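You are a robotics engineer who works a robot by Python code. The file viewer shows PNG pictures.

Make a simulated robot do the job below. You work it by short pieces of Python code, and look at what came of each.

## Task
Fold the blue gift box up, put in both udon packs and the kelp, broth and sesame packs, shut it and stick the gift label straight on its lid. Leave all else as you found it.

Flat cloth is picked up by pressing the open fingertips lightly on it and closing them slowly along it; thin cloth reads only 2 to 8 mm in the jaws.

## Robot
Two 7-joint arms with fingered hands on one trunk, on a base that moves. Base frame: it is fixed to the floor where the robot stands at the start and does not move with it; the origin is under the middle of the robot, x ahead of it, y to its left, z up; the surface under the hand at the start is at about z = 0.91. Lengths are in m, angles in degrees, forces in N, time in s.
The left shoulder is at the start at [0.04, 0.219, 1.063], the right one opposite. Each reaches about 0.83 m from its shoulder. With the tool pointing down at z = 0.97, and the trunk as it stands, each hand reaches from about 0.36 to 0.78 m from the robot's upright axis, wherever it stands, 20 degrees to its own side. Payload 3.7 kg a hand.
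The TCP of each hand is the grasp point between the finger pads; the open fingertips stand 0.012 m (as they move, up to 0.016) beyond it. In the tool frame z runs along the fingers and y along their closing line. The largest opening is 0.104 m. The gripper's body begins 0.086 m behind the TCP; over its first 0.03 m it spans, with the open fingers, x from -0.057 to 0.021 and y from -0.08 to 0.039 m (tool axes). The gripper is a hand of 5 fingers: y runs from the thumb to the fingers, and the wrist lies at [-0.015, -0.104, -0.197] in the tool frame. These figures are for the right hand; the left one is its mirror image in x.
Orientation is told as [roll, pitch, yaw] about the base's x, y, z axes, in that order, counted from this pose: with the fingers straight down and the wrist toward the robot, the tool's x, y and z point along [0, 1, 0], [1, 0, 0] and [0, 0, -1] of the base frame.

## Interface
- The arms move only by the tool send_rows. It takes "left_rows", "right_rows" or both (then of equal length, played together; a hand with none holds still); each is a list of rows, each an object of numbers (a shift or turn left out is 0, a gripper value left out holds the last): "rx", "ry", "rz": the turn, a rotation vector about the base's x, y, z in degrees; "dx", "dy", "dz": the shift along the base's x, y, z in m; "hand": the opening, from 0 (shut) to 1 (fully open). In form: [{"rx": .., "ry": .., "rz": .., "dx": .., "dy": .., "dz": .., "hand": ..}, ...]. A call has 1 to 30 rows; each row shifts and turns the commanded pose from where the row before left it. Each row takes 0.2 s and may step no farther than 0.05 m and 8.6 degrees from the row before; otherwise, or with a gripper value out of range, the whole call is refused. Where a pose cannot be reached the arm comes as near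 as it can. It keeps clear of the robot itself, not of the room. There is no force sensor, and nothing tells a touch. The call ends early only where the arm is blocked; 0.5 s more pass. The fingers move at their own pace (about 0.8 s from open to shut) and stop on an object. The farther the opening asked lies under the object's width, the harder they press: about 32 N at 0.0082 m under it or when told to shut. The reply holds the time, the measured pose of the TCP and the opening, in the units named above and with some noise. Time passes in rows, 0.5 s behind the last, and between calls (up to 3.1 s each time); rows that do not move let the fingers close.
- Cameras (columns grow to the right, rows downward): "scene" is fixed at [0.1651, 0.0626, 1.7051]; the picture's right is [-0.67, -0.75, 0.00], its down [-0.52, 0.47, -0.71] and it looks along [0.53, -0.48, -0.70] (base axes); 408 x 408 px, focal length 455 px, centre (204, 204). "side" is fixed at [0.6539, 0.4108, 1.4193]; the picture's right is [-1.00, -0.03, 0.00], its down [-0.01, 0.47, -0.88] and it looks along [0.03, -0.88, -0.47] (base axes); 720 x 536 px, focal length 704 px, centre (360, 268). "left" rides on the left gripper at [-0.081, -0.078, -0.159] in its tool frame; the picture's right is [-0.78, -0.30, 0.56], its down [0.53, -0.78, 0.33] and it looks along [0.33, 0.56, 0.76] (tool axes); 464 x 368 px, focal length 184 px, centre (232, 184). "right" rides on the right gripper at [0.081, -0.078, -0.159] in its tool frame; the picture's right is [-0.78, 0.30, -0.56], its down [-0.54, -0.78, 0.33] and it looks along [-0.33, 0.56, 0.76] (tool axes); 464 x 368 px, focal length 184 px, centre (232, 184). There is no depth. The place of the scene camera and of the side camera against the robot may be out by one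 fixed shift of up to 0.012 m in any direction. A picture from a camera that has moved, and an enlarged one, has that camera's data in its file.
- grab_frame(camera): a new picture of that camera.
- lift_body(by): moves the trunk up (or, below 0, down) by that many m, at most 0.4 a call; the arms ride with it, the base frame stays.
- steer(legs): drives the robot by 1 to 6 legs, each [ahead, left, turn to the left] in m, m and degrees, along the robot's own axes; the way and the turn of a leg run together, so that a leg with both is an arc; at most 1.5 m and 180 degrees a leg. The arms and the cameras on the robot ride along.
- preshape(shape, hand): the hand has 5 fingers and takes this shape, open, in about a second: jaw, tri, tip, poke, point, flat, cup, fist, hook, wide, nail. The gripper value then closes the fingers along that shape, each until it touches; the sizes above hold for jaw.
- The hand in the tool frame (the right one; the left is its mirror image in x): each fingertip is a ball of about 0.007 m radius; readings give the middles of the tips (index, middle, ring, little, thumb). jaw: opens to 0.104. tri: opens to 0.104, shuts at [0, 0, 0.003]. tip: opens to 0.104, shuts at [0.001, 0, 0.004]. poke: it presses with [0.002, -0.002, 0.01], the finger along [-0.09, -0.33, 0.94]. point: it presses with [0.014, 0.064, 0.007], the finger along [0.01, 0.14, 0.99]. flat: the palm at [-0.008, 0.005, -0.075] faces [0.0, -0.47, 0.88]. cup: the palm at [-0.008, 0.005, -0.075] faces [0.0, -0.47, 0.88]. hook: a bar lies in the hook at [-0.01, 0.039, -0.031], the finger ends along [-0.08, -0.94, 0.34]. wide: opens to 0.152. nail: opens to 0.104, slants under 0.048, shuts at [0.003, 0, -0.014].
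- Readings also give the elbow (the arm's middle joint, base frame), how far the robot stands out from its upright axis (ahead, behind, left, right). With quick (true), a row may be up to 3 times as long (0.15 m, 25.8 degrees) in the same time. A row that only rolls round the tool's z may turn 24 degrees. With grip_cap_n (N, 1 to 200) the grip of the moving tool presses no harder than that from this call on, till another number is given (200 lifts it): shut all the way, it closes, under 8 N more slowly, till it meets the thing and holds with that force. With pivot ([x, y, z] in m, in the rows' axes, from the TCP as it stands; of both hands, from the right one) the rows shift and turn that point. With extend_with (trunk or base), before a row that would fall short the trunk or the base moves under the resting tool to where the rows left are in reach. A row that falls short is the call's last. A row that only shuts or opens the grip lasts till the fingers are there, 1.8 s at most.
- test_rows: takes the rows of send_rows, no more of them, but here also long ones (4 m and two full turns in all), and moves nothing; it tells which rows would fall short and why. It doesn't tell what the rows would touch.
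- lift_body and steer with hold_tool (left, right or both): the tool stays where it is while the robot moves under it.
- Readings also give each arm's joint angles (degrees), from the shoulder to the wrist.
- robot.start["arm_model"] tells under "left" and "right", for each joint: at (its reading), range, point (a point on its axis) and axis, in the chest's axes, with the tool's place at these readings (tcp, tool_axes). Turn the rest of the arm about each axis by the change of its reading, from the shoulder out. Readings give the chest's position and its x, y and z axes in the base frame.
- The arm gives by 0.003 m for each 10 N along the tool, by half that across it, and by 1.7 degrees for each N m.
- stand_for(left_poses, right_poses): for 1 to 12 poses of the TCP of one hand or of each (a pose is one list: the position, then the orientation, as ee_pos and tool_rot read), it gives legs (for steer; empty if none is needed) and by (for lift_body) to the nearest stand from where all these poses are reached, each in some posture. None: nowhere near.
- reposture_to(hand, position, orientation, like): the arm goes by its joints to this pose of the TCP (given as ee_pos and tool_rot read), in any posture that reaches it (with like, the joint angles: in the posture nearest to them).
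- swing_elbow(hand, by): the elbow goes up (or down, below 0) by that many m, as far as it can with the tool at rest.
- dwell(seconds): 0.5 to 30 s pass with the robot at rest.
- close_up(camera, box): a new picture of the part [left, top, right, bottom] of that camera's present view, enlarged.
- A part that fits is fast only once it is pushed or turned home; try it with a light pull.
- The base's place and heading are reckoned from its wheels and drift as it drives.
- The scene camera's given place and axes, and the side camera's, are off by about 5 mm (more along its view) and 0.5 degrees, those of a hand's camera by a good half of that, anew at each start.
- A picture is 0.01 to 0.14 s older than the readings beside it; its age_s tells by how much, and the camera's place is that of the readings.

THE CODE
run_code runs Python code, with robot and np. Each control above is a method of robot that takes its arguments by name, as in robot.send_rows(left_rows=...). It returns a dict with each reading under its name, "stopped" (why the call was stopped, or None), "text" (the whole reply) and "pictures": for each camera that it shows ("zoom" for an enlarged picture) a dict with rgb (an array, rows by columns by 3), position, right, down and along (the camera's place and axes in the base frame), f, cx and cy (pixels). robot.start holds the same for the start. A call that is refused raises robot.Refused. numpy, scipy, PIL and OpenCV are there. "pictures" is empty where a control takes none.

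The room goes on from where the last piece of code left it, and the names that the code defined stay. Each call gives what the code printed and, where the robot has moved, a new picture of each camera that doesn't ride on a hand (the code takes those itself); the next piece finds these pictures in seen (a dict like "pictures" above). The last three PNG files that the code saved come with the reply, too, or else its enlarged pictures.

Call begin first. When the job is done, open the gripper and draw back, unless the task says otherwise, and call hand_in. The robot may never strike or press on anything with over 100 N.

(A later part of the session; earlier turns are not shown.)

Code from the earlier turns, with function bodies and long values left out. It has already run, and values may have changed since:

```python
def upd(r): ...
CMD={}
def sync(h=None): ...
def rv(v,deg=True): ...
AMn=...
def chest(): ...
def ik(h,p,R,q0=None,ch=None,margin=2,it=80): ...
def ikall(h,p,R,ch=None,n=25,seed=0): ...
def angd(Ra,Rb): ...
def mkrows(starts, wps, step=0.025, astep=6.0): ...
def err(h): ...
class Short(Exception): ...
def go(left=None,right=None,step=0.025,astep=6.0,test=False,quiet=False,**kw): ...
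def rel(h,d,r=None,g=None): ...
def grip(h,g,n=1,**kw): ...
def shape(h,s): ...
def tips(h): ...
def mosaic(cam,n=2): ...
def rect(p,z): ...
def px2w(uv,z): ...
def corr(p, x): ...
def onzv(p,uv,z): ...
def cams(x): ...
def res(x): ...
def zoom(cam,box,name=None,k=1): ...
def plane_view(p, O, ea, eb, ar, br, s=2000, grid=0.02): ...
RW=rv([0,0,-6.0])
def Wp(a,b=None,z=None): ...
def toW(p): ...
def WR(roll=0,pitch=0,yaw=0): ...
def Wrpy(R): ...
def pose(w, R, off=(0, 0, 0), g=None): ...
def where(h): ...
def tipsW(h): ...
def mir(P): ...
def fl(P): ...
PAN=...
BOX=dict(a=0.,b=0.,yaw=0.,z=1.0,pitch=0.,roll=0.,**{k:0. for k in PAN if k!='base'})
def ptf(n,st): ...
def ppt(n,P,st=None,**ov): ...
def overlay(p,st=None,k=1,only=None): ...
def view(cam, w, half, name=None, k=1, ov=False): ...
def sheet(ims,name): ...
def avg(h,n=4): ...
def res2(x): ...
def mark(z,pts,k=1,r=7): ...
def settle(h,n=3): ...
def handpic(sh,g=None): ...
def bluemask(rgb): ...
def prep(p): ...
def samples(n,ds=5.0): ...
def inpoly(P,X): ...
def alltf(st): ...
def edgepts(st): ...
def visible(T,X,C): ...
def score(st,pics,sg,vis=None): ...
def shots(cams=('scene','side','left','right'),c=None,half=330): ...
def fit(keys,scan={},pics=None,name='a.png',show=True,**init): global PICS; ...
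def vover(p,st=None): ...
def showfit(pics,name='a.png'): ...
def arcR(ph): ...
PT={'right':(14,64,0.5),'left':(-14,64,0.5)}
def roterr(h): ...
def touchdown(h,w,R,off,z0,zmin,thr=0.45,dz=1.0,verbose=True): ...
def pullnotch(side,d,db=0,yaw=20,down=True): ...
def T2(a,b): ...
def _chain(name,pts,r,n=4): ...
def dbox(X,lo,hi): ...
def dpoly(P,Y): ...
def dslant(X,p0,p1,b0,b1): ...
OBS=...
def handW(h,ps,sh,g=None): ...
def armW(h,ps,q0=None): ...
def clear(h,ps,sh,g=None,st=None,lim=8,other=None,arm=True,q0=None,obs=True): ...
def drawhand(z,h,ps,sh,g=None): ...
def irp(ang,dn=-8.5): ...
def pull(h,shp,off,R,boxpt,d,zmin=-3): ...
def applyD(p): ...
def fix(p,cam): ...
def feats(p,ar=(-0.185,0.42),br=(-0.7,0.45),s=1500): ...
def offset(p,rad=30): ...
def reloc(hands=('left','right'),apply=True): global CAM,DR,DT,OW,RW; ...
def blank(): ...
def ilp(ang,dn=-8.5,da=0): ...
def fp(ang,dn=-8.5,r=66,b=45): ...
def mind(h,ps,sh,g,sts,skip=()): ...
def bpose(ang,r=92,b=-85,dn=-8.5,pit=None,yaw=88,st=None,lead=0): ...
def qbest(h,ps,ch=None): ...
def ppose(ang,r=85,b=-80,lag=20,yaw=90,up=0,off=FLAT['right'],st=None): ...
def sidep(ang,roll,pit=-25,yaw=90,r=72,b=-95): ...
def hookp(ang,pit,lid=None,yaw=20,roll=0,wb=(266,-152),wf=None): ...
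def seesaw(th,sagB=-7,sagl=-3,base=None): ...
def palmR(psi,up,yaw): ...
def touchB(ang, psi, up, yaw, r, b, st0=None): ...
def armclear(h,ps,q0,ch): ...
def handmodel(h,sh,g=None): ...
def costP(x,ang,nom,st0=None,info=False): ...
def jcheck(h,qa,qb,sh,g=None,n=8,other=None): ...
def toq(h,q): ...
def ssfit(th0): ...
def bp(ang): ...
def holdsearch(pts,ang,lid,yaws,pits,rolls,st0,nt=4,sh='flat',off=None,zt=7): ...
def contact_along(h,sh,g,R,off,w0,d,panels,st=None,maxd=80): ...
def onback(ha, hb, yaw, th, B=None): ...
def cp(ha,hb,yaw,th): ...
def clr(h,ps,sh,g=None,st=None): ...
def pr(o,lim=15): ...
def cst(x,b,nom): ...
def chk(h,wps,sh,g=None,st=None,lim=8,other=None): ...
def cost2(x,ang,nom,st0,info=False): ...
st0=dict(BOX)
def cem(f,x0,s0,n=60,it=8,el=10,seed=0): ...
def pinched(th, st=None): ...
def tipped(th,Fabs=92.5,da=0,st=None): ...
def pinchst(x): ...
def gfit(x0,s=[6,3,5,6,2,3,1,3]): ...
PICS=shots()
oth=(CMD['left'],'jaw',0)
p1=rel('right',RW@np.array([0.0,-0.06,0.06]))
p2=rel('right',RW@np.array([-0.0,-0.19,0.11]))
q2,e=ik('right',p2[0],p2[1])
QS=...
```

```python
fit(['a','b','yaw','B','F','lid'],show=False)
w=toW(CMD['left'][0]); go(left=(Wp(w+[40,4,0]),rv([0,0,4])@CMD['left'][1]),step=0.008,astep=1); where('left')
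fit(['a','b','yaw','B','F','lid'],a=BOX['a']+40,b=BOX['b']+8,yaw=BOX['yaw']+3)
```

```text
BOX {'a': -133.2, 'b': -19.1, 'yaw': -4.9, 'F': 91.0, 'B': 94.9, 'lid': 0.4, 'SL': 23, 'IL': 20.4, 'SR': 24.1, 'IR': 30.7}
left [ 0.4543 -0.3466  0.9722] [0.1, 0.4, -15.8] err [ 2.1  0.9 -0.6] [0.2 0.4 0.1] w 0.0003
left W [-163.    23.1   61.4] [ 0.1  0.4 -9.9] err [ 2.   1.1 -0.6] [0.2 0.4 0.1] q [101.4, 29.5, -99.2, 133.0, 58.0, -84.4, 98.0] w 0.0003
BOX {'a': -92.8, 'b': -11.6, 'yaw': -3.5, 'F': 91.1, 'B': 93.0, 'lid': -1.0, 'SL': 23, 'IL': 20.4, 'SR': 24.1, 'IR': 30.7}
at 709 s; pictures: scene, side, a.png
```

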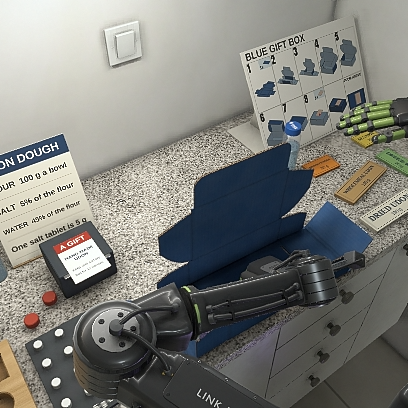

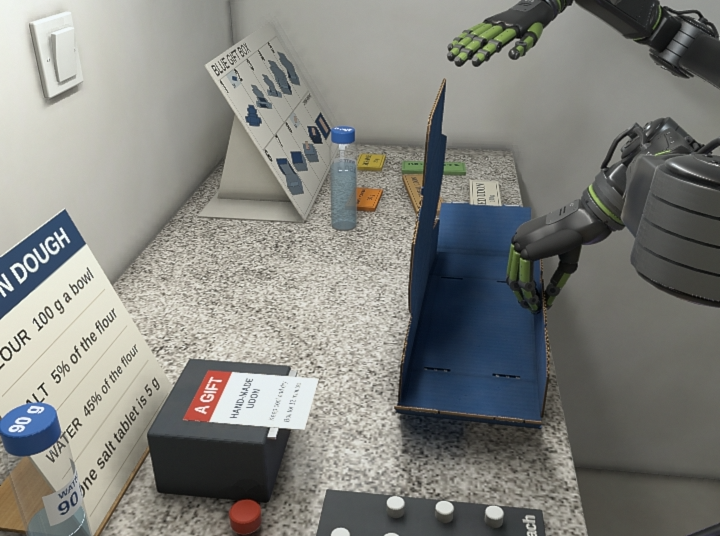

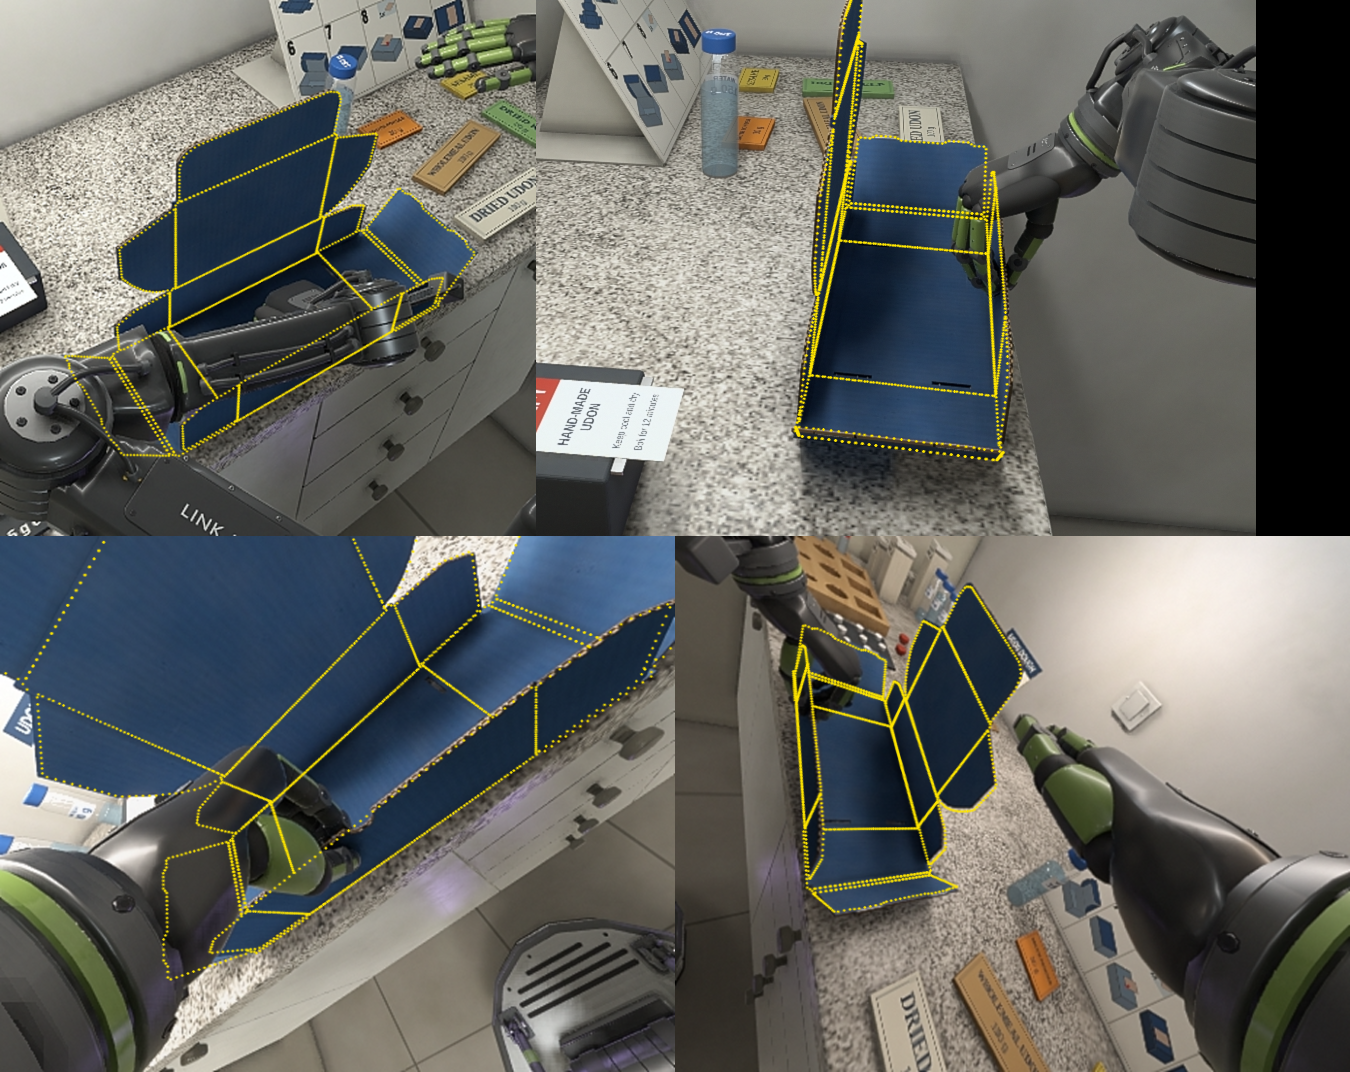

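```python
grip('left',0.45,3,grip_cap_n=200)
w=toW(CMD['left'][0]); p1=(Wp(w+[0,0,45]),CMD['left'][1]); p2=pose([-150,130,200],WR(0,-10,-45))
chk('left',[p1,p2],'jaw',0.45,lim=20)
go(left=[p1,p2],step=0.02); where('left')
fit(['a','b','yaw','B','F','lid','IL','IR','L','R'])
```

```text
path {} ik 0.0 [109.  67. -84. 130.  94. -59.  24.]
left [ 0.4785 -0.2424  1.1111] [0.2, -9.7, -50.7] err [ 0.2 -0.8  0.3] [0.4 0.  0.3] w 0.0472
left W [-149.7  129.2  200.3] [  0.2  -9.7 -44.8] err [ 0.3 -0.8  0.3] [0.4 0.  0.3] q [108.2, 66.9, -82.4, 130.3, 92.9, -60.4, 25.0] w 0.0472
BOX {'a': -92.4, 'b': -9.3, 'yaw': -3.7, 'F': 91.1, 'B': 92.9, 'lid': 0.6, 'L': 1.2, 'SL': 23, 'IL': 20.6, 'R': -0.7, 'SR': 24.1, 'IR': 29.5}
at 714 s; pictures: scene, side, a.png
```

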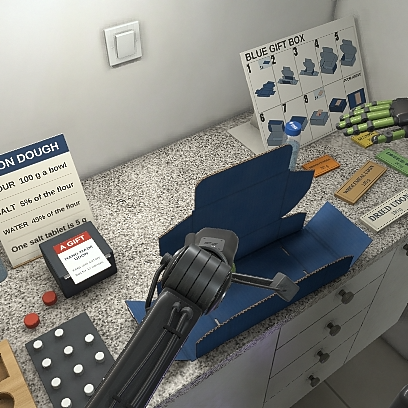

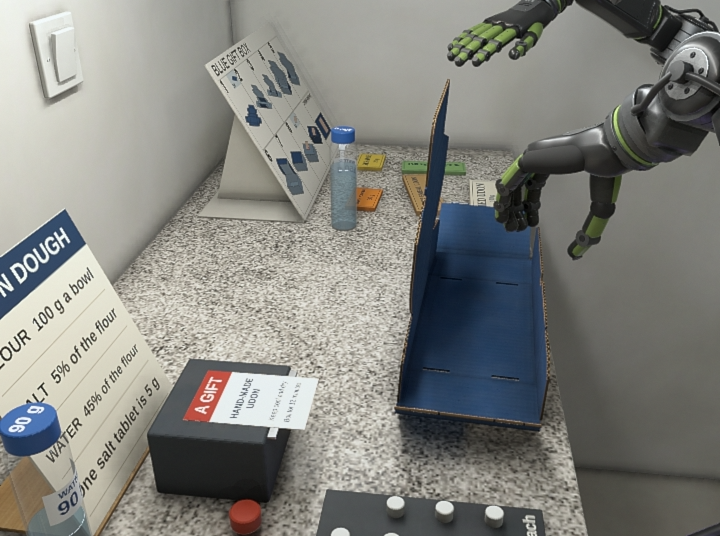

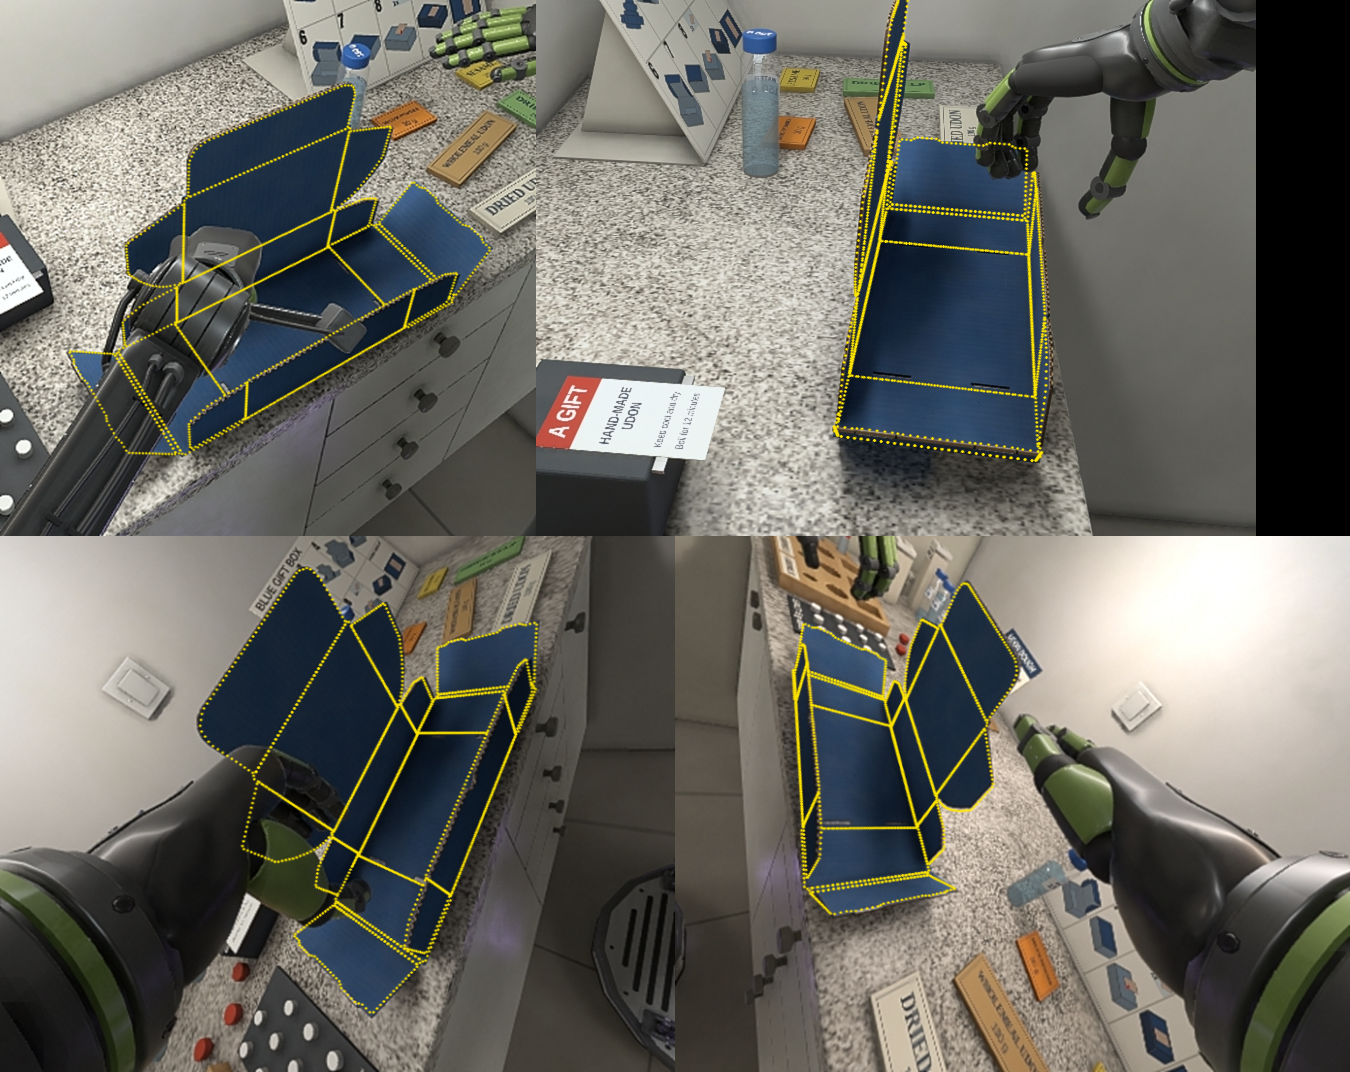

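```python
src='''
SG={'left':1,'right':-1}; OH={'left':'right','right':'left'}
def HR(h,roll=0,pitch=0,yaw=0):
    # left-hand angles, mirrored for the right; yaw counted from the box
    s=SG[h]; return WR(roll*s,pitch,yaw*s+BOX['yaw'])
def bx(a,b=None,z=None):
    v=np.asarray(a if b is None else [a,b,z],float); return v@rv([0,0,BOX['yaw']]).T+[BOX['a'],BOX['b'],0]
def tobx(w): return (np.asarray(w,float)-[BOX['a'],BOX['b'],0])@rv([0,0,BOX['yaw']])
def clr(h,ps,sh,g=None,st=None):
    N,X,r=handW(h,ps,sh,g); T=alltf(dict(BOX,**(st or {}))); o={}
    for n in PAN:
        d=dpoly(PAN[n][3],(X-T[n][1])@T[n][0])-1-r; i=d.argmin(); o[n]=(float(d[i]),str(N[i]))
    for n,f in OBS.items():
        d=f(X)-r; i=d.argmin(); o[n]=(float(d[i]),str(N[i]))
    return o
def pr(o,lim=15): return {k:(round(v[0]),v[1]) for k,v in o.items() if v[0]<(40 if k=='bottle' else lim)}
def hh(psl,shl,gl,psr,shr,gr):
    N,X,r=handW('left',psl,shl,gl); M,Y,s=handW('right',psr,shr,gr); d=np.linalg.norm(X[:,None]-Y,axis=-1)-r[:,None]-s; i,j=np.unravel_index(d.argmin(),d.shape); return round(float(d[i,j])),str(N[i]),str(M[j])
def chk(h,wps,sh,g=None,st=None,lim=8,other=None,start=None):
    rows,poses=mkrows({h:start or CMD[h]},{h:list(wps)},0.012,4); w={}; q=None; bad=0; m=(999,)
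    for ps in poses[h]:
        for k,v in clr(h,ps,sh,g,st).items():
            if k not in w or v[0]<w[k][0]: w[k]=v
        q,e=ik(h,ps[0],ps[1],q); bad=max(bad,e)
        if other: m=min(m,hh(ps,sh,g,*other) if h=='left' else hh(*other,ps,sh,g))
    print('path',h,pr(w,lim),'ik',round(bad*1000,1),np.round(q),m if other else '')
def cem(f,x0,s0,n=60,it=8,el=10,seed=0):
    rs=np.random.RandomState(seed); m=np.array(x0,float); C=np.diag(np.array(s0,float)**2); best=(f(m),m)
    for _ in range(it):
        X=rs.multivariate_normal(m,C,n); v=np.array([f(x) for x in X]); o=np.argsort(v)[:el]
        if v[o[0]]<best[0]: best=(v[o[0]],X[o[0]])
        d=X[o]-m; C=0.4*C+0.6*d.T@d/el; m=X[o].mean(0)
    return best
def earp(e,th,r=50,z=55,ang=(0,10,-40),dn=8):
    h='left' if e[1]=='L' else 'right'; s=SG[h]; f=1 if e[0]=='B' else -1; t=np.radians(th)
    a=76-r*np.sin(t)+dn*np.cos(t); b=116.5+r*np.cos(t)+dn*np.sin(t)
    return pose(bx(a*f,b*s,z),HR(h,*ang),PT[h])
def margin(h,ps,ch=None,q0=None):
    m=AMn[h]; best=(-99,None)
    for q in ([q0] if q0 is not None else [])+[np.array(x,float) for x in([95,60,-75,110,90,-50,10],[70,40,-60,110,90,-50,10],[110,80,-80,110,100,-40,10])]:
        if h=='right' and False: pass
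        q,e=ik(h,ps[0],ps[1],q,ch)
        mg=np.minimum(q-m['rng'][:,0],m['rng'][:,1]-q).min() if e<1e-3 else -e*1000
        if mg>best[0]: best=(mg,q)
    return best
'''
open('lib6.py','w').write(src); exec(src)
print(AMn['left']['rng'].T,AMn['right']['rng'].T)
for e,angs in(('BL',[(0,5,-75),(0,5,-70),(0,8,-55),(0,10,-40),(0,10,-30)]),('FL',[(0,10,-40)]*5)):
    for th,an in zip((-8,20,60,100,137),angs):
        ps=earp(e,th,ang=an); print(e,th,pr(clr('left',ps,'point',st={e:max(th,0)}),12))
for yaw in(-60,-75,-90):
    for a in(-10,-20):
        ps=pose(bx(a,-35,9),HR('right',0,0,yaw),(0,0,3)); print('hold',yaw,a,pr(clr('right',ps,'jaw',1),12),[hh(earp(e,137,ang=an),'point',None,ps,'jaw',1) for e,an in(('BL',(0,10,-30)),('FL',(0,10,-40)))])
```

```text
[[ -66.  -23. -147.    2. -164. -115. -172.]
 [ 170.  147.  147.  144.  164.  115.  172.]] [[ -66.  -23. -147.    2. -164. -115. -172.]
 [ 170.  147.  147.  144.  164.  115.  172.]]
BL -8 {'BL': (10, 'index_tip')}
BL 20 {'BL': (3, 'index_tip'), 'WL': (6, 'palm')}
BL 60 {'BL': (1, 'index_tip'), 'WL': (7, 'palm')}
BL 100 {'BL': (-1, 'index_tip')}
BL 137 {'BL': (-2, 'index')}
FL -8 {'FL': (7, 'index')}
FL 20 {'FL': (1, 'index')}
FL 60 {'FL': (0, 'index_tip')}
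FL 100 {'FL': (0, 'index_tip')}
FL 137 {'F': (5, 'thumb'), 'FL': (-1, 'index')}
hold -60 -10 {'base': (-1, 'index_tip'), 'B': (8, 'little'), 'counter': (1, 'index_tip')} [(57, 'index_tip', 'middle'), (71, 'index_tip', 'index')]
hold -60 -20 {'base': (-1, 'index_tip'), 'counter': (1, 'index_tip')} [(58, 'index_tip', 'middle'), (67, 'index_tip', 'index')]
hold -75 -10 {'base': (-1, 'index_tip'), 'counter': (1, 'index_tip')} [(51, 'index_tip', 'middle'), (63, 'index_tip', 'index')]
hold -75 -20 {'base': (-1, 'index_tip'), 'counter': (1, 'index_tip')} [(55, 'index_tip', 'middle'), (59, 'index_tip', 'index')]
hold -90 -10 {'base': (-1, 'index_tip'), 'lid': (3, 'wrist'), 'WR': (-9, 'wrist'), 'T': (8, 'wrist'), 'counter': (1, 'index_tip')} [(49, 'index_tip', 'ring'), (53, 'index_tip', 'middle')]
hold -90 -20 {'base': (-1, 'index_tip'), 'lid': (11, 'wrist'), 'WR': (1, 'wrist'), 'counter': (1, 'index_tip')} [(52, 'index_tip', 'little'), (48, 'index_tip', 'middle')]
at 714 s; pictures: none, as the robot has not moved
```

```python
def chs(da=0,db=0,dz=0):
    c,C=chest(); return (c+RW@np.array([da,db,dz])/1000,C)
PS=[('left',earp('BL',-8,ang=(0,5,-70))),('left',earp('BL',137,ang=(0,10,-35))),('left',earp('FL',-8)),('left',earp('FL',137)),('right',pose(bx(-15,-35,9),HR('right',0,0,-65),(0,0,3))),('left',pose(bx(0,200,60),HR('left',0,-20,-80),PT['left'])),('left',pose(bx(0,110,50),HR('left',0,0,-80),(0,0,3)))]
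print(np.round(toW(chest()[0])))
for da in(0,-60,-120,-180):
    for dz in(-50,0,60):
        o=[margin(h,ps,chs(da,0,dz)) for h,ps in PS]; print(da,dz,[round(x[0]) for x in o],np.round(o[2][1]))
```

```text
[-543.  -13.  254.]
0 -50 [41, 32, 10, 18, 31, 36, 44] [ 79.  75. -60. 134.  94. -80.  17.]
0 0 [47, 31, 8, 16, 32, 39, 43] [ 72.  77. -64. 136.  86. -73.  16.]
0 60 [49, 31, 8, 17, 35, 40, 45] [  91.   78. -100.  136.   76.  -58.   18.]
-60 -50 [36, 47, 22, 32, 46, 31, 45] [ 80.  67. -63. 122.  91. -81.  11.]
-60 0 [41, 45, 20, 30, 46, 32, 48] [ 74.  69. -66. 124.  85. -74.  11.]
-60 60 [45, 46, 20, 30, 49, 35, 54] [ 66.  69. -69. 124.  77. -66.  10.]
-120 -50 [-14, 48, 35, 46, 51, 27, 43] [103.  62. -92. 109.  97. -70.   5.]
-120 0 [-11, 50, 34, 45, 51, 29, 43] [ 75.  61. -67. 110.  85. -75.   5.]
-120 60 [-12, 55, 34, 45, 49, 28, 48] [ 68.  61. -70. 110.  79. -68.   4.]
-180 -50 [-60, 47, 46, 48, 42, -25, 25] [102.  54. -93.  94.  99. -69.  -3.]
-180 0 [-57, 49, 49, 51, 42, -26, 27] [ 97.  54. -96.  95.  96. -63.  -3.]
-180 60 [-59, 49, 49, 55, 40, -35, 23] [ 84.  54. -89.  95.  88. -60.  -3.]
at 714 s; pictures: none, as the robot has not moved
```

```python
upd(robot.steer(legs=[[-0.065,0,0]])); sync(); reloc(); settle('left'); settle('right')
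shape('left','point'); shape('right','jaw')
fit(['a','b','yaw','B','F','lid']); print(np.round(toW(chest()[0]))); where('left'); where('right')
```

```text
left n 3406 scale 0.9993 dz -0.2 shift [ 1.2 -0.3] rot -0.02 at [-49.   6.]
right n 9992 scale 0.9900 dz -3.6 shift [1.8 0.5] rot -0.17 at [  47. -354.]
W correction [1.5 0.2 0. ] 0.01 deg
BOX {'a': -92.1, 'b': -9.2, 'yaw': -3.7, 'F': 91.4, 'B': 92.5, 'lid': 1.2, 'L': 1.2, 'SL': 23, 'IL': 20.6, 'SR': 24.1, 'IR': 29.5}
[-609.  -11.  256.]
left W [-215.5  129.   199.7] [ -0.1  -9.9 -44.9] err [-0.   0.2 -0.1] [0. 0. 0.] q [108.0, 67.1, -82.4, 130.4, 93.0, -60.1, 25.0] w 0.0003
right W [-184.1 -290.2  241.8] [ -0.4 -18.6  50. ] err [-0.1  0.1  0. ] [ 0.  -0.   0.2] q [92.4, 81.6, -64.3, 111.5, 117.7, -62.4, -18.3] w 0.0999
at 721 s; pictures: scene, side, a.png
```

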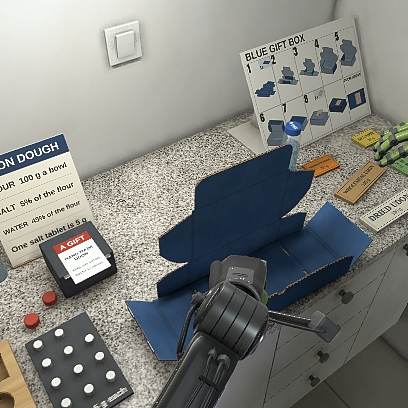

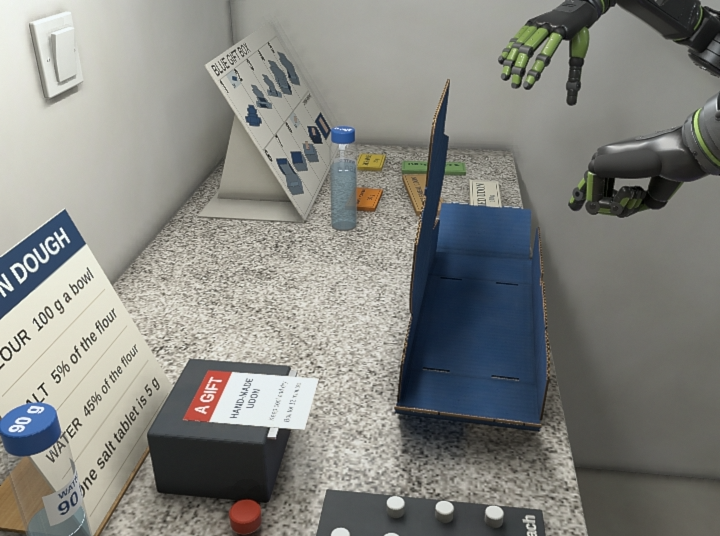

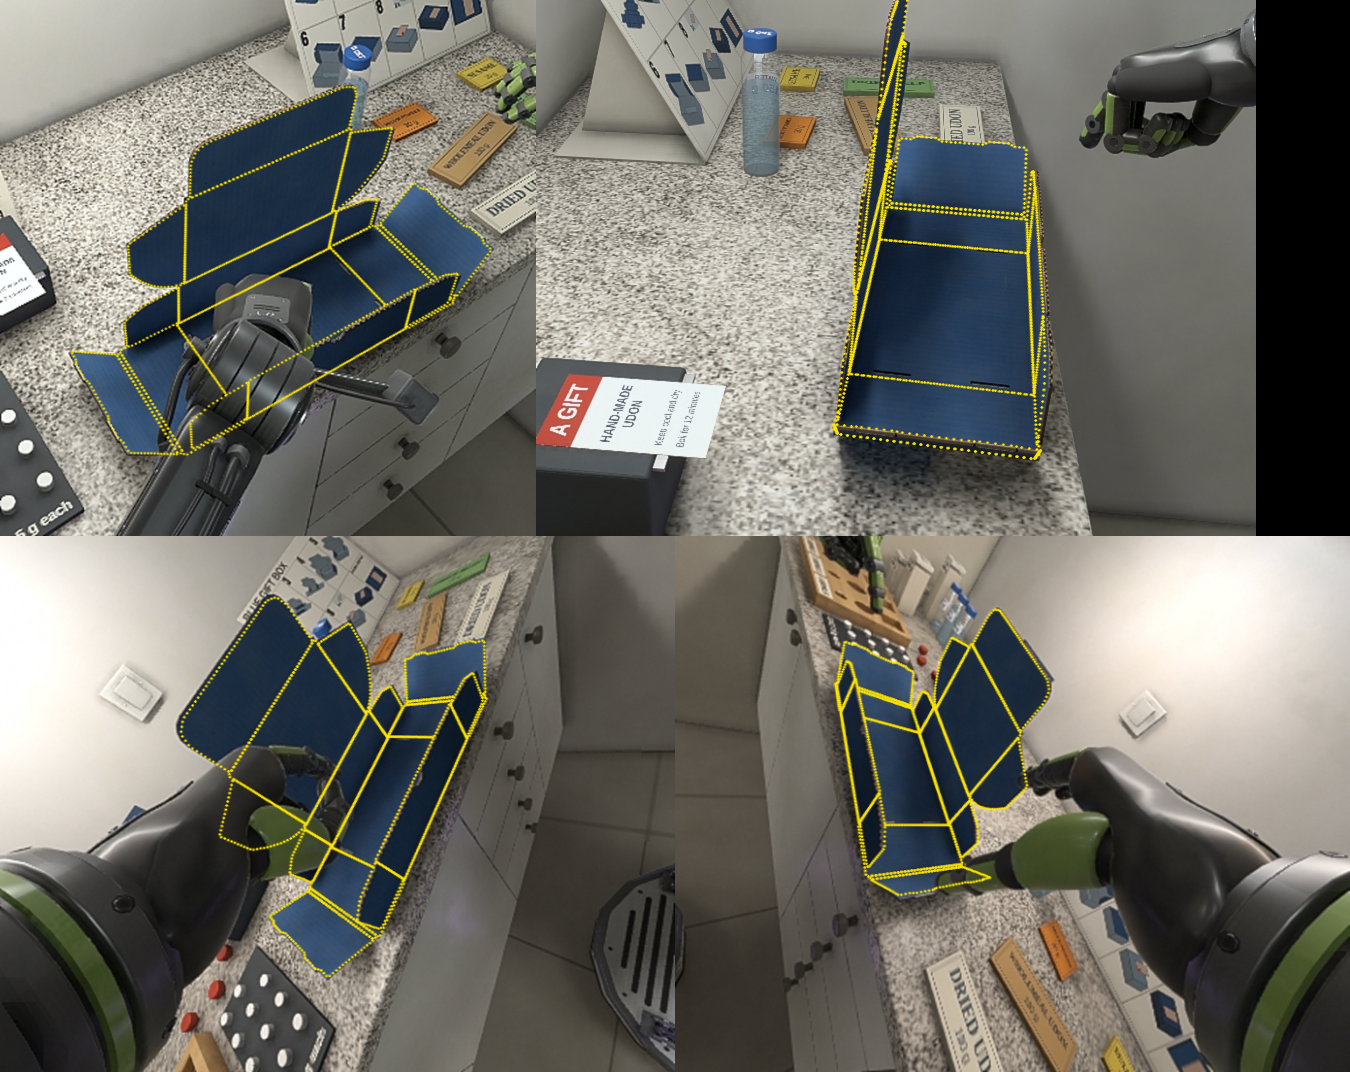

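```python
def hold(h,a=-15,b=35,yaw=-65,pitch=0,sh='jaw',g=1,press=4,via=()):
    R=HR(h,0,pitch,yaw); w=bx(a,b*SG[h],0)
    path=list(via)+[pose(w+[0,0,130],R,(0,0,3),g),pose(w+[0,0,20],R,(0,0,3),g)]; chk(h,path,sh,g,lim=6)
    go(**{h:path},quiet=True)
    z=touchdown(h,w,R,(0,0,3),14,2,thr=0.4,dz=1.5); go(**{h:pose(w+[0,0,z-press],R,(0,0,3))},quiet=True); where(h); print(np.round(tobx(tipsW(h)),1).tolist())
hold('right')
blank()
```

```text
path right {} ik 0.2 [ 82.  34. -86.  96.  83. -54.   1.] 
touch [(12.5, 0.05), (11.0, 0.15), (9.5, 0.18), (8.0, 0.11), (6.5, 0.3), (5.0, 0.65)] [[-88.1, 11.7, 10.2], [-72.9, 3.7, 8.2]]
right W [-110.1  -42.2   11.6] [-0.2 -1.2 61.3] err [-0.7  1.   7.6] [ 0.9 -0.8  0.1] q [80.1, 34.1, -85.5, 97.4, 80.8, -51.7, 1.3] w 0.1033
[[3.3, 22.1, 10.1], [18.8, 14.1, 8.9], [35.1, 8.8, 13.1], [47.0, -2.0, 31.3], [-40.9, -88.5, 8.6]]
at 730 s; pictures: scene, side, z.png
```

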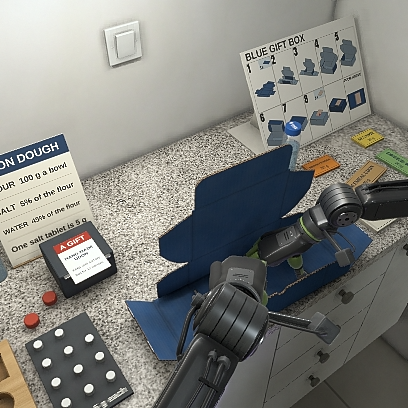

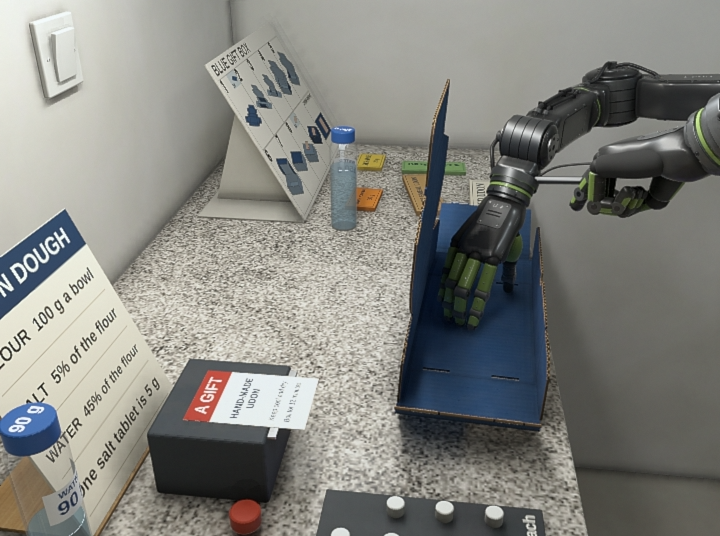

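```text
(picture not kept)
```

```python
def wallp(h,W,ang,r=66,b=80,an=(0,0,-30),dn=8):
    f=1 if W=='B' else -1
    return pose(ppt(W,[f*(76+r),b*SG[h],dn],**{W:ang}),HR(h,*an),PT[h])
oth=(CMD['right'],'jaw',1)
an=(0,-8,-25)
path=[pose(bx(10,95,125),HR('left',*an),PT['left']),wallp('left','B',110,an=an,b=90),wallp('left','B',92,an=an,b=90)]
chk('left',path,'point',other=oth)
print(pr(clr('left',wallp('left','B',70,an=an,b=90),'point',st=dict(B=70))))
go(left=path,quiet=True); go(left=[wallp('left','B',a,an=an,b=90) for a in(80,70)],step=0.006); 
fit(['B','lid'],B=70,show=False,scan={'B':(60,90)})
go(left=[wallp('left','B',a,an=an,b=90) for a in(80,92,104)],step=0.006,quiet=True)
fit(['a','b','yaw','B','F','lid'],scan={'B':(78,96)})
```

```text
path left {'B': (-1, 'index_tip'), 'lid': (2, 'index')} ik 0.2 [ 91.  49. -95. 108.  62. -49.  42.] (64, 'index_tip', 'middle')
{'B': (0, 'index_tip'), 'lid': (5, 'index'), 'WL': (14, 'index')}
left [ 0.5821 -0.263   0.9701] [0.0, -7.9, -34.9] err [-1.6  2.1  2. ] [ 0.1  0.1 -0.2] w 0.0959
BOX {'a': -92.1, 'b': -9.2, 'yaw': -3.7, 'F': 91.4, 'B': 71.5, 'lid': 0.7, 'L': 1.2, 'SL': 23, 'IL': 20.6, 'SR': 24.1, 'IR': 29.5}
BOX {'a': -92.1, 'b': -8.8, 'yaw': -3.7, 'F': 90.9, 'B': 78.8, 'lid': 0.1, 'L': 1.2, 'SL': 23, 'IL': 20.6, 'SR': 24.1, 'IR': 29.5}
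at 741 s; pictures: scene, side, a.png
```

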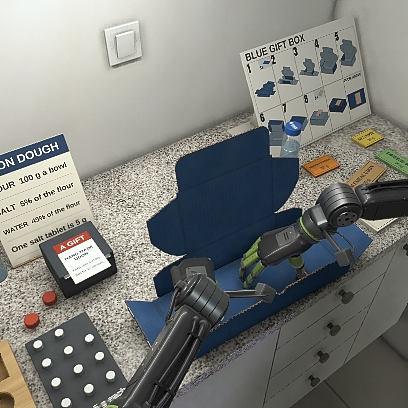

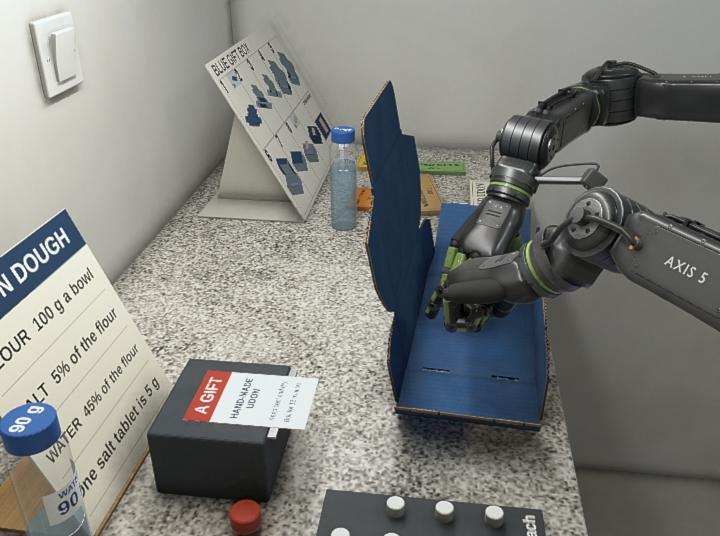

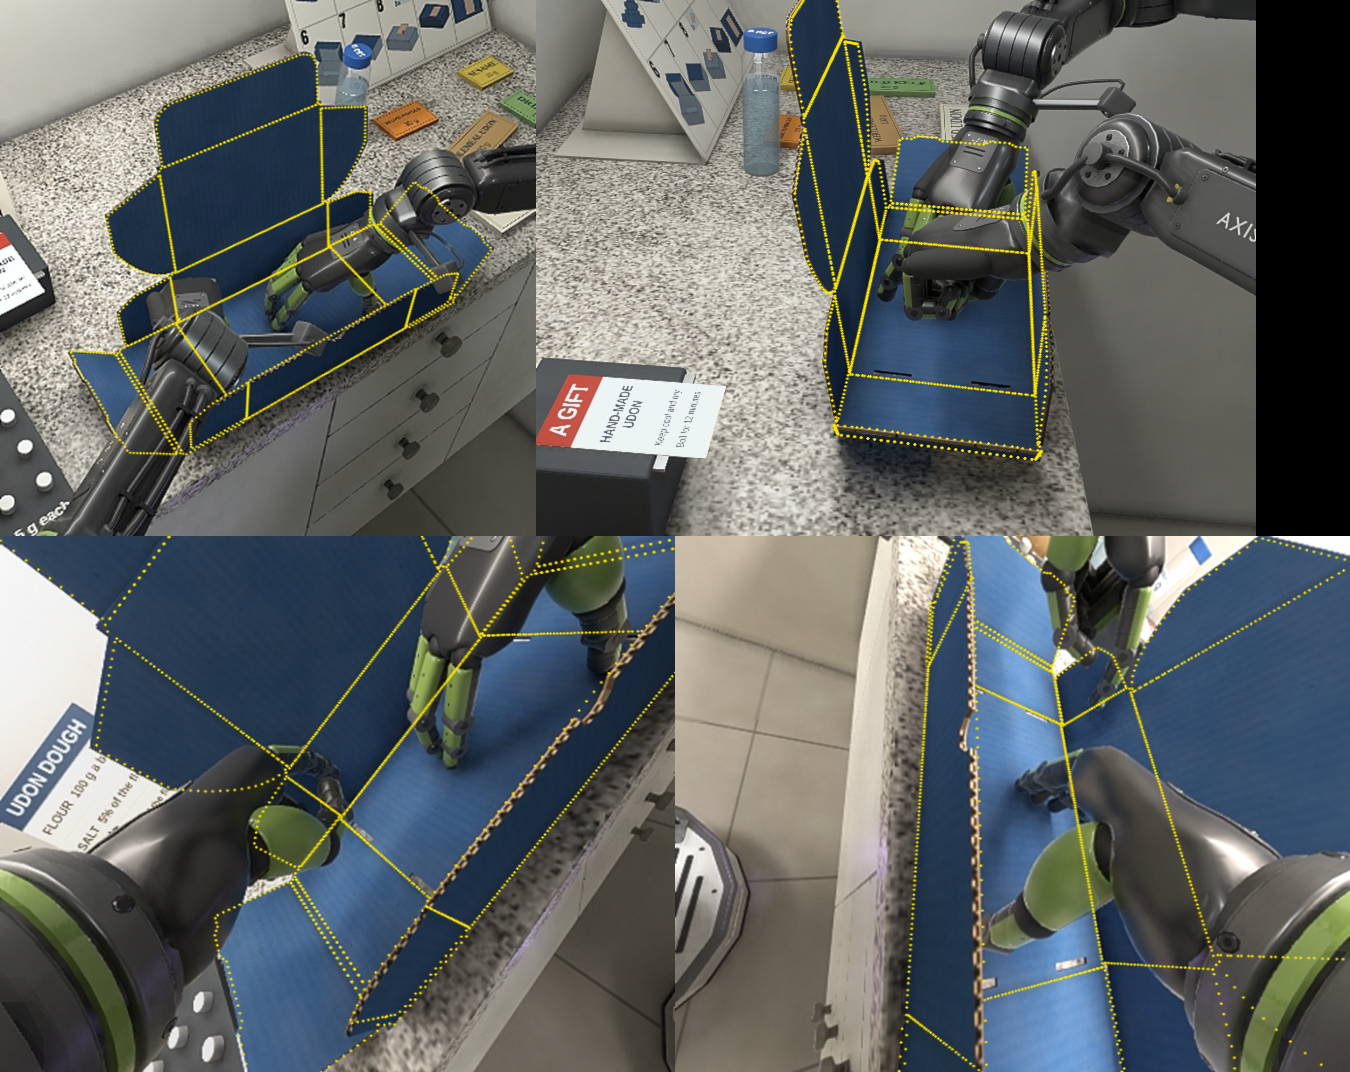

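```python
z1=view('right',ppt('F',[-150,0,0]),45); mark(z1,[ppt('F',[-153,0,0]),ppt('F',[-153,26,0])],r=1); z2=view('left',ppt('F',[-150,0,0]),45); mark(z2,[ppt('F',[-153,0,0]),ppt('F',[-153,26,0])],r=1); sheet([z1['im'],z2['im']],'a.png')
def earp(e,th,r=50,z=55,ang=(0,10,-40),dn=8,W=90):
    h='left' if e[1]=='L' else 'right'; s=SG[h]; f=1 if e[0]=='B' else -1
    return pose(ppt(e,[f*(76+z-1),s*(116.5+r),-dn],**{e:th,e[0]:W}),HR(h,*ang),PT[h])
for W,th,r,an in((79,-14,100,(0,0,-80)),(79,-14,75,(0,0,-80)),(79,-14,55,(0,0,-80)),(79,0,55,(0,0,-80)),(88,10,54,(0,0,-78)),(90,30,52,(0,3,-68)),(90,60,50,(0,8,-50)),(90,100,50,(0,10,-40)),(88,137,50,(0,10,-30))):
    ps=earp('BL',th,r,55,an,W=W); print(W,th,np.round(toW(ps[0])),pr(clr('left',ps,'point',st=dict(B=W,BL=max(th,0))),15),margin('left',ps)[0].round())
```

```text
Traceback (most recent call last):
  File "code119", line 6, in <module>
    ps=earp('BL',th,r,55,an,W=W); print(W,th,np.round(toW(ps[0])),pr(clr('left',ps,'point',st=dict(B=W,BL=max(th,0))),15),margin('left',ps)[0].round())
                                                                                                                          ^^^^^^^^^^^^^^^^^^^^^^^^^^
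AttributeError: 'float' object has no attribute 'round'
at 743 s; pictures: a.png
```

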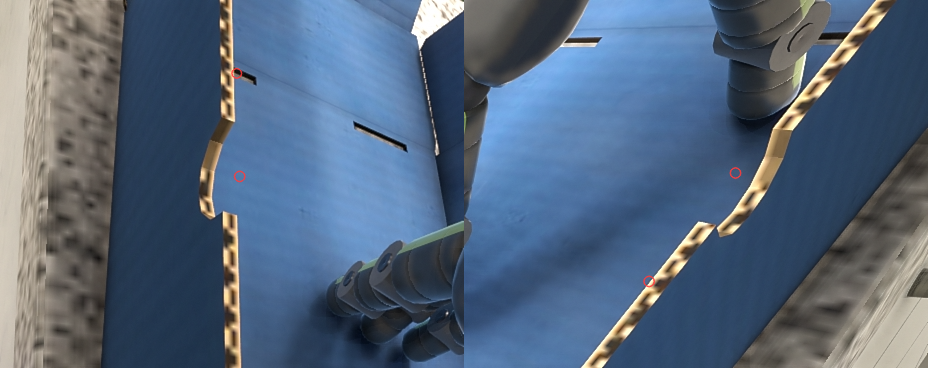

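```python
for W,th,r,an in((79,-14,100,(0,-5,-70)),(79,-14,75,(0,-5,-70)),(79,-14,55,(0,-5,-70)),(79,0,55,(0,-5,-70)),(88,10,54,(0,-5,-70)),(90,30,52,(0,0,-62)),(90,60,50,(0,8,-48)),(90,100,50,(0,10,-38)),(88,137,50,(0,10,-30))):
    ps=earp('BL',th,r,55,an,W=W); m=margin('left',ps); print(W,th,np.round(toW(ps[0])),pr(clr('left',ps,'point',st=dict(B=W,BL=max(th,0))),15),round(m[0]),np.round(m[1]))
```

```text
79 -14 [ 35. 260.  43.] {'disp': (-1, 'ring')} 19 [ 85.  27. -75.  21. 118. -83. -82.]
79 -14 [ 27. 236.  44.] {'disp': (2, 'little')} 33 [ 83.  32. -75.  35. 118. -78. -74.]
79 -14 [ 21. 217.  45.] {'BL': (8, 'index'), 'disp': (8, 'little')} 40 [ 83.  33. -76.  43. 117. -75. -69.]
79 0 [  9. 221.  47.] {'BL': (-4, 'index')} 41 [ 82.  37. -76.  49. 117. -74. -67.]
88 10 [ -9. 222.  50.] {'BL': (-1, 'index')} 43 [ 82.  42. -76.  57. 117. -72. -63.]
90 30 [-38. 217.  55.] {'BL': (0, 'index_tip')} 49 [ 84.  48. -80.  74. 109. -66. -44.]
90 60 [-74. 195.  64.] {'BL': (0, 'index_tip')} 51 [ 96.  50. -96.  90. 100. -61. -14.]
90 100 [-97. 157.  67.] {'BL': (0, 'index_tip')} 46 [ 91.  48. -87.  98.  87. -67.  10.]
88 137 [-93. 121.  68.] {'BL': (0, 'index_tip')} 45 [ 93.  43. -89.  99.  81. -68.  25.]
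at 743 s; pictures: none, as the robot has not moved
```

```python
for an in((0,-10,-45),(0,-15,-35),(0,-20,-25),(-10,-15,-45),(10,-15,-45)):
  print(an)
  for W,th,r in((79,-5,88),(79,-7,70),(79,-8,55),(88,10,54),(90,30,52)):
    ps=earp('BL',th,r,52,an,W=W); m=margin('left',ps); print('  ',W,th,r,pr(clr('left',ps,'point',st=dict(B=W,BL=max(th,0))),25),round(m[0]))
```

```text
(0, -10, -45)
   79 -5 88 {'BL': (13, 'index'), 'IL': (5, 'middle')} 58
   79 -7 70 {'BL': (3, 'index'), 'IL': (5, 'middle')} 59
   79 -8 55 {'BL': (-1, 'index'), 'IL': (11, 'ring')} 60
   88 10 54 {'BL': (-4, 'index'), 'IL': (11, 'ring')} 56
   90 30 52 {'BL': (-2, 'index'), 'IL': (13, 'little')} 51
(0, -15, -35)
   79 -5 88 {'BL': (13, 'index'), 'IL': (-3, 'middle')} 55
   79 -7 70 {'BL': (1, 'index'), 'IL': (0, 'ring')} 54
   79 -8 55 {'BL': (-3, 'index'), 'IL': (5, 'little')} 52
   88 10 54 {'BL': (-6, 'index'), 'IL': (6, 'little')} 46
   90 30 52 {'BL': (-3, 'index'), 'IL': (8, 'little')} 41
(0, -20, -25)
   79 -5 88 {'BL': (12, 'index'), 'IL': (-7, 'middle')} 45
   79 -7 70 {'BL': (-1, 'index'), 'IL': (-4, 'ring')} 44
   79 -8 55 {'BL': (-6, 'index'), 'IL': (1, 'little')} 42
   88 10 54 {'BL': (-8, 'index'), 'IL': (3, 'little')} 37
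   90 30 52 {'BL': (-6, 'index'), 'IL': (7, 'little')} 32
(-10, -15, -45)
   79 -5 88 {'BL': (14, 'index_tip'), 'IL': (-2, 'thumb')} 54
   79 -7 70 {'BL': (4, 'index'), 'IL': (-3, 'middle')} 55
   79 -8 55 {'BL': (1, 'index'), 'IL': (5, 'ring')} 57
   88 10 54 {'BL': (-2, 'index'), 'IL': (-2, 'ring')} 58
   90 30 52 {'BL': (0, 'index_tip'), 'IL': (-3, 'little')} 58
(10, -15, -45)
   79 -5 88 {'BL': (12, 'index'), 'IL': (1, 'middle')} 56
   79 -7 70 {'BL': (0, 'index'), 'IL': (5, 'middle')} 54
   79 -8 55 {'BL': (-5, 'index'), 'IL': (10, 'ring')} 53
   88 10 54 {'BL': (-7, 'index'), 'IL': (12, 'ring')} 46
   90 30 52 {'BL': (-5, 'index'), 'IL': (16, 'little')} 41
at 743 s; pictures: none, as the robot has not moved
```

```python
an=(0,0,-48); R=HR('left',*an)
path=[pose(bx(20,105,120),R,PT['left']),pose(bx(30,205,100),R,PT['left']),pose(bx(55,208,66),R,PT['left']),earp('BL',-6,90,57,an,W=79),earp('BL',-8,70,56,an,W=79),earp('BL',-10,55,55,an,W=79)]
chk('left',path,'point',other=oth,lim=15)
go(left=path,quiet=True,step=0.02)
arc=[earp('BL',th,r,55,a_,W=W) for W,th,r,a_ in((88,8,54,(0,2,-48)),(90,25,52,(0,4,-48)),(90,42,51,(0,6,-46)),(90,60,50,(0,8,-44)))]
go(left=arc,step=0.008); fit(['a','b','yaw','B','BL','lid'],scan={'B':(78,96),'BL':(30,80)},BL=60,B=90)
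```

```text
path left {'BL': (3, 'index')} ik 0.2 [ 89.  46. -90.  72. 107. -56. -30.] (69, 'index_tip', 'middle')
left [ 0.5599 -0.1783  0.9753] [-0.3, 7.4, -52.3] err [1.9 7.9 0.1] [-0.7 -0.1  1.4] w 0.0959
BOX {'a': -102.7, 'b': -17.2, 'yaw': -0.3, 'F': 90.9, 'B': 92.0, 'BL': 35.4, 'lid': 0.5, 'L': 1.2, 'SL': 23, 'IL': 20.6, 'SR': 24.1, 'IR': 29.5}
at 755 s; pictures: scene, side, a.png
```

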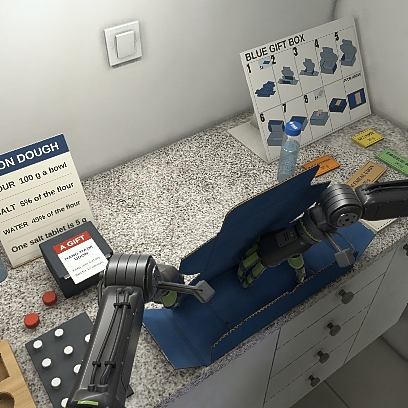

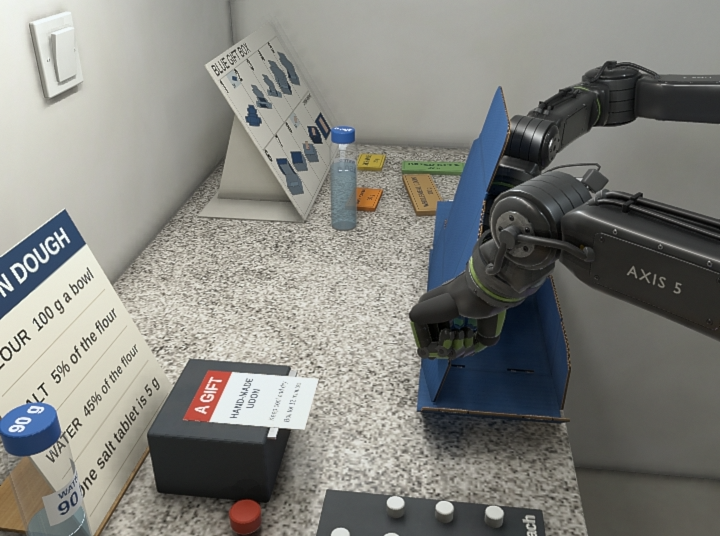

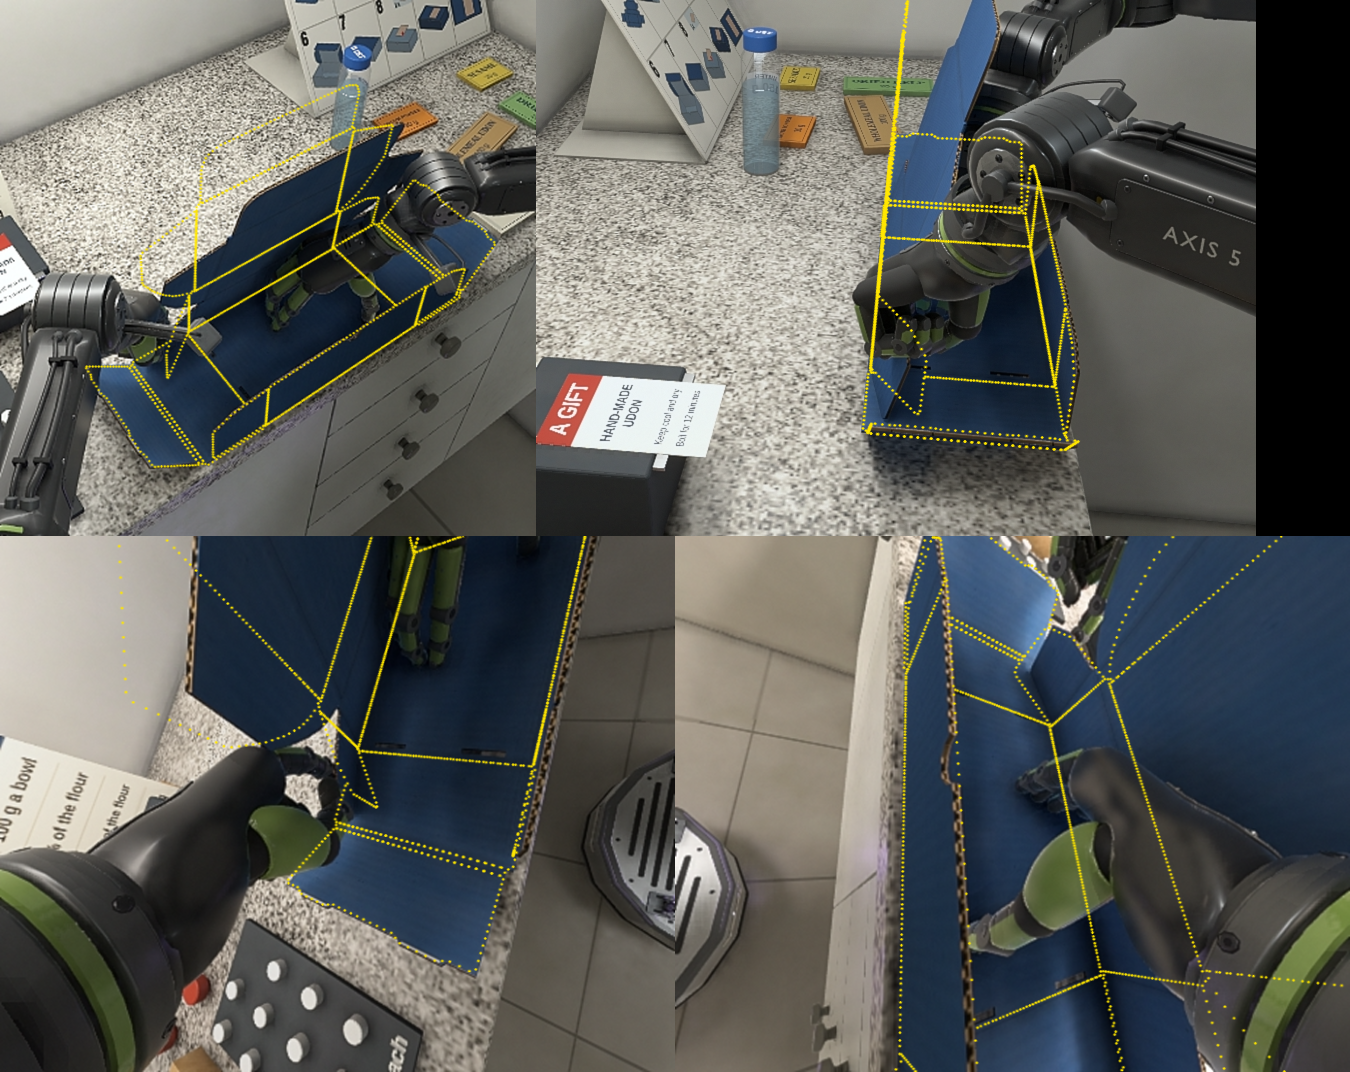

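```python
BOX0=dict(BOX)
best=max((score(dict(BOX,B=B,BL=e,lid=l),PICS,2.5),B,e,l) for B in range(92,120,3) for e in range(0,50,8) for l in(-6,0)); print(best)
fit(['a','b','yaw','B','BL','lid','L','F','pitch','roll','z'],pics=PICS,B=best[1],BL=best[2],lid=best[3])
where('left'); where('right'); print(np.round(tobx(tipsW('left'))))
z1=view('right',ppt('BL',[100,150,0]),70); z2=view('left',ppt('BL',[100,150,0]),70); z3=view('side',ppt('BL',[100,150,0]),90); sheet([z1['im'],z2['im'],z3['im']],'b.png')
```

```text
(np.float64(1033.9614617380348), 110, 8, -6)
BOX {'a': -103.0, 'b': -19.4, 'yaw': -0.4, 'z': 3.5, 'pitch': -0.8, 'roll': -0.0, 'F': 91.6, 'B': 104.1, 'BL': 12.4, 'lid': 1.6, 'L': -0.7, 'SL': 23, 'IL': 20.6, 'SR': 24.1, 'IR': 29.5}
left W [-76.9 201.3  64.5] [ -0.3   7.4 -46.4] err [1.1 8.1 0.1] [-0.7 -0.1  1.4] q [97.6, 52.0, -96.6, 92.4, 97.9, -59.8, -6.4] w 0.0959
right W [-111.4  -43.    14. ] [-0.5 -1.6 61.3] err [-2.   0.2 10. ] [ 1.  -1.3  0.1] q [81.1, 34.6, -86.1, 98.4, 81.1, -51.2, 1.8] w 0.0914
[[ 58. 168.  57.]
 [ 32. 227. 122.]
 [ 42. 239. 127.]
 [ 51. 247. 132.]
 [ 36. 183.  87.]]
at 758 s; pictures: a.png, b.png
```

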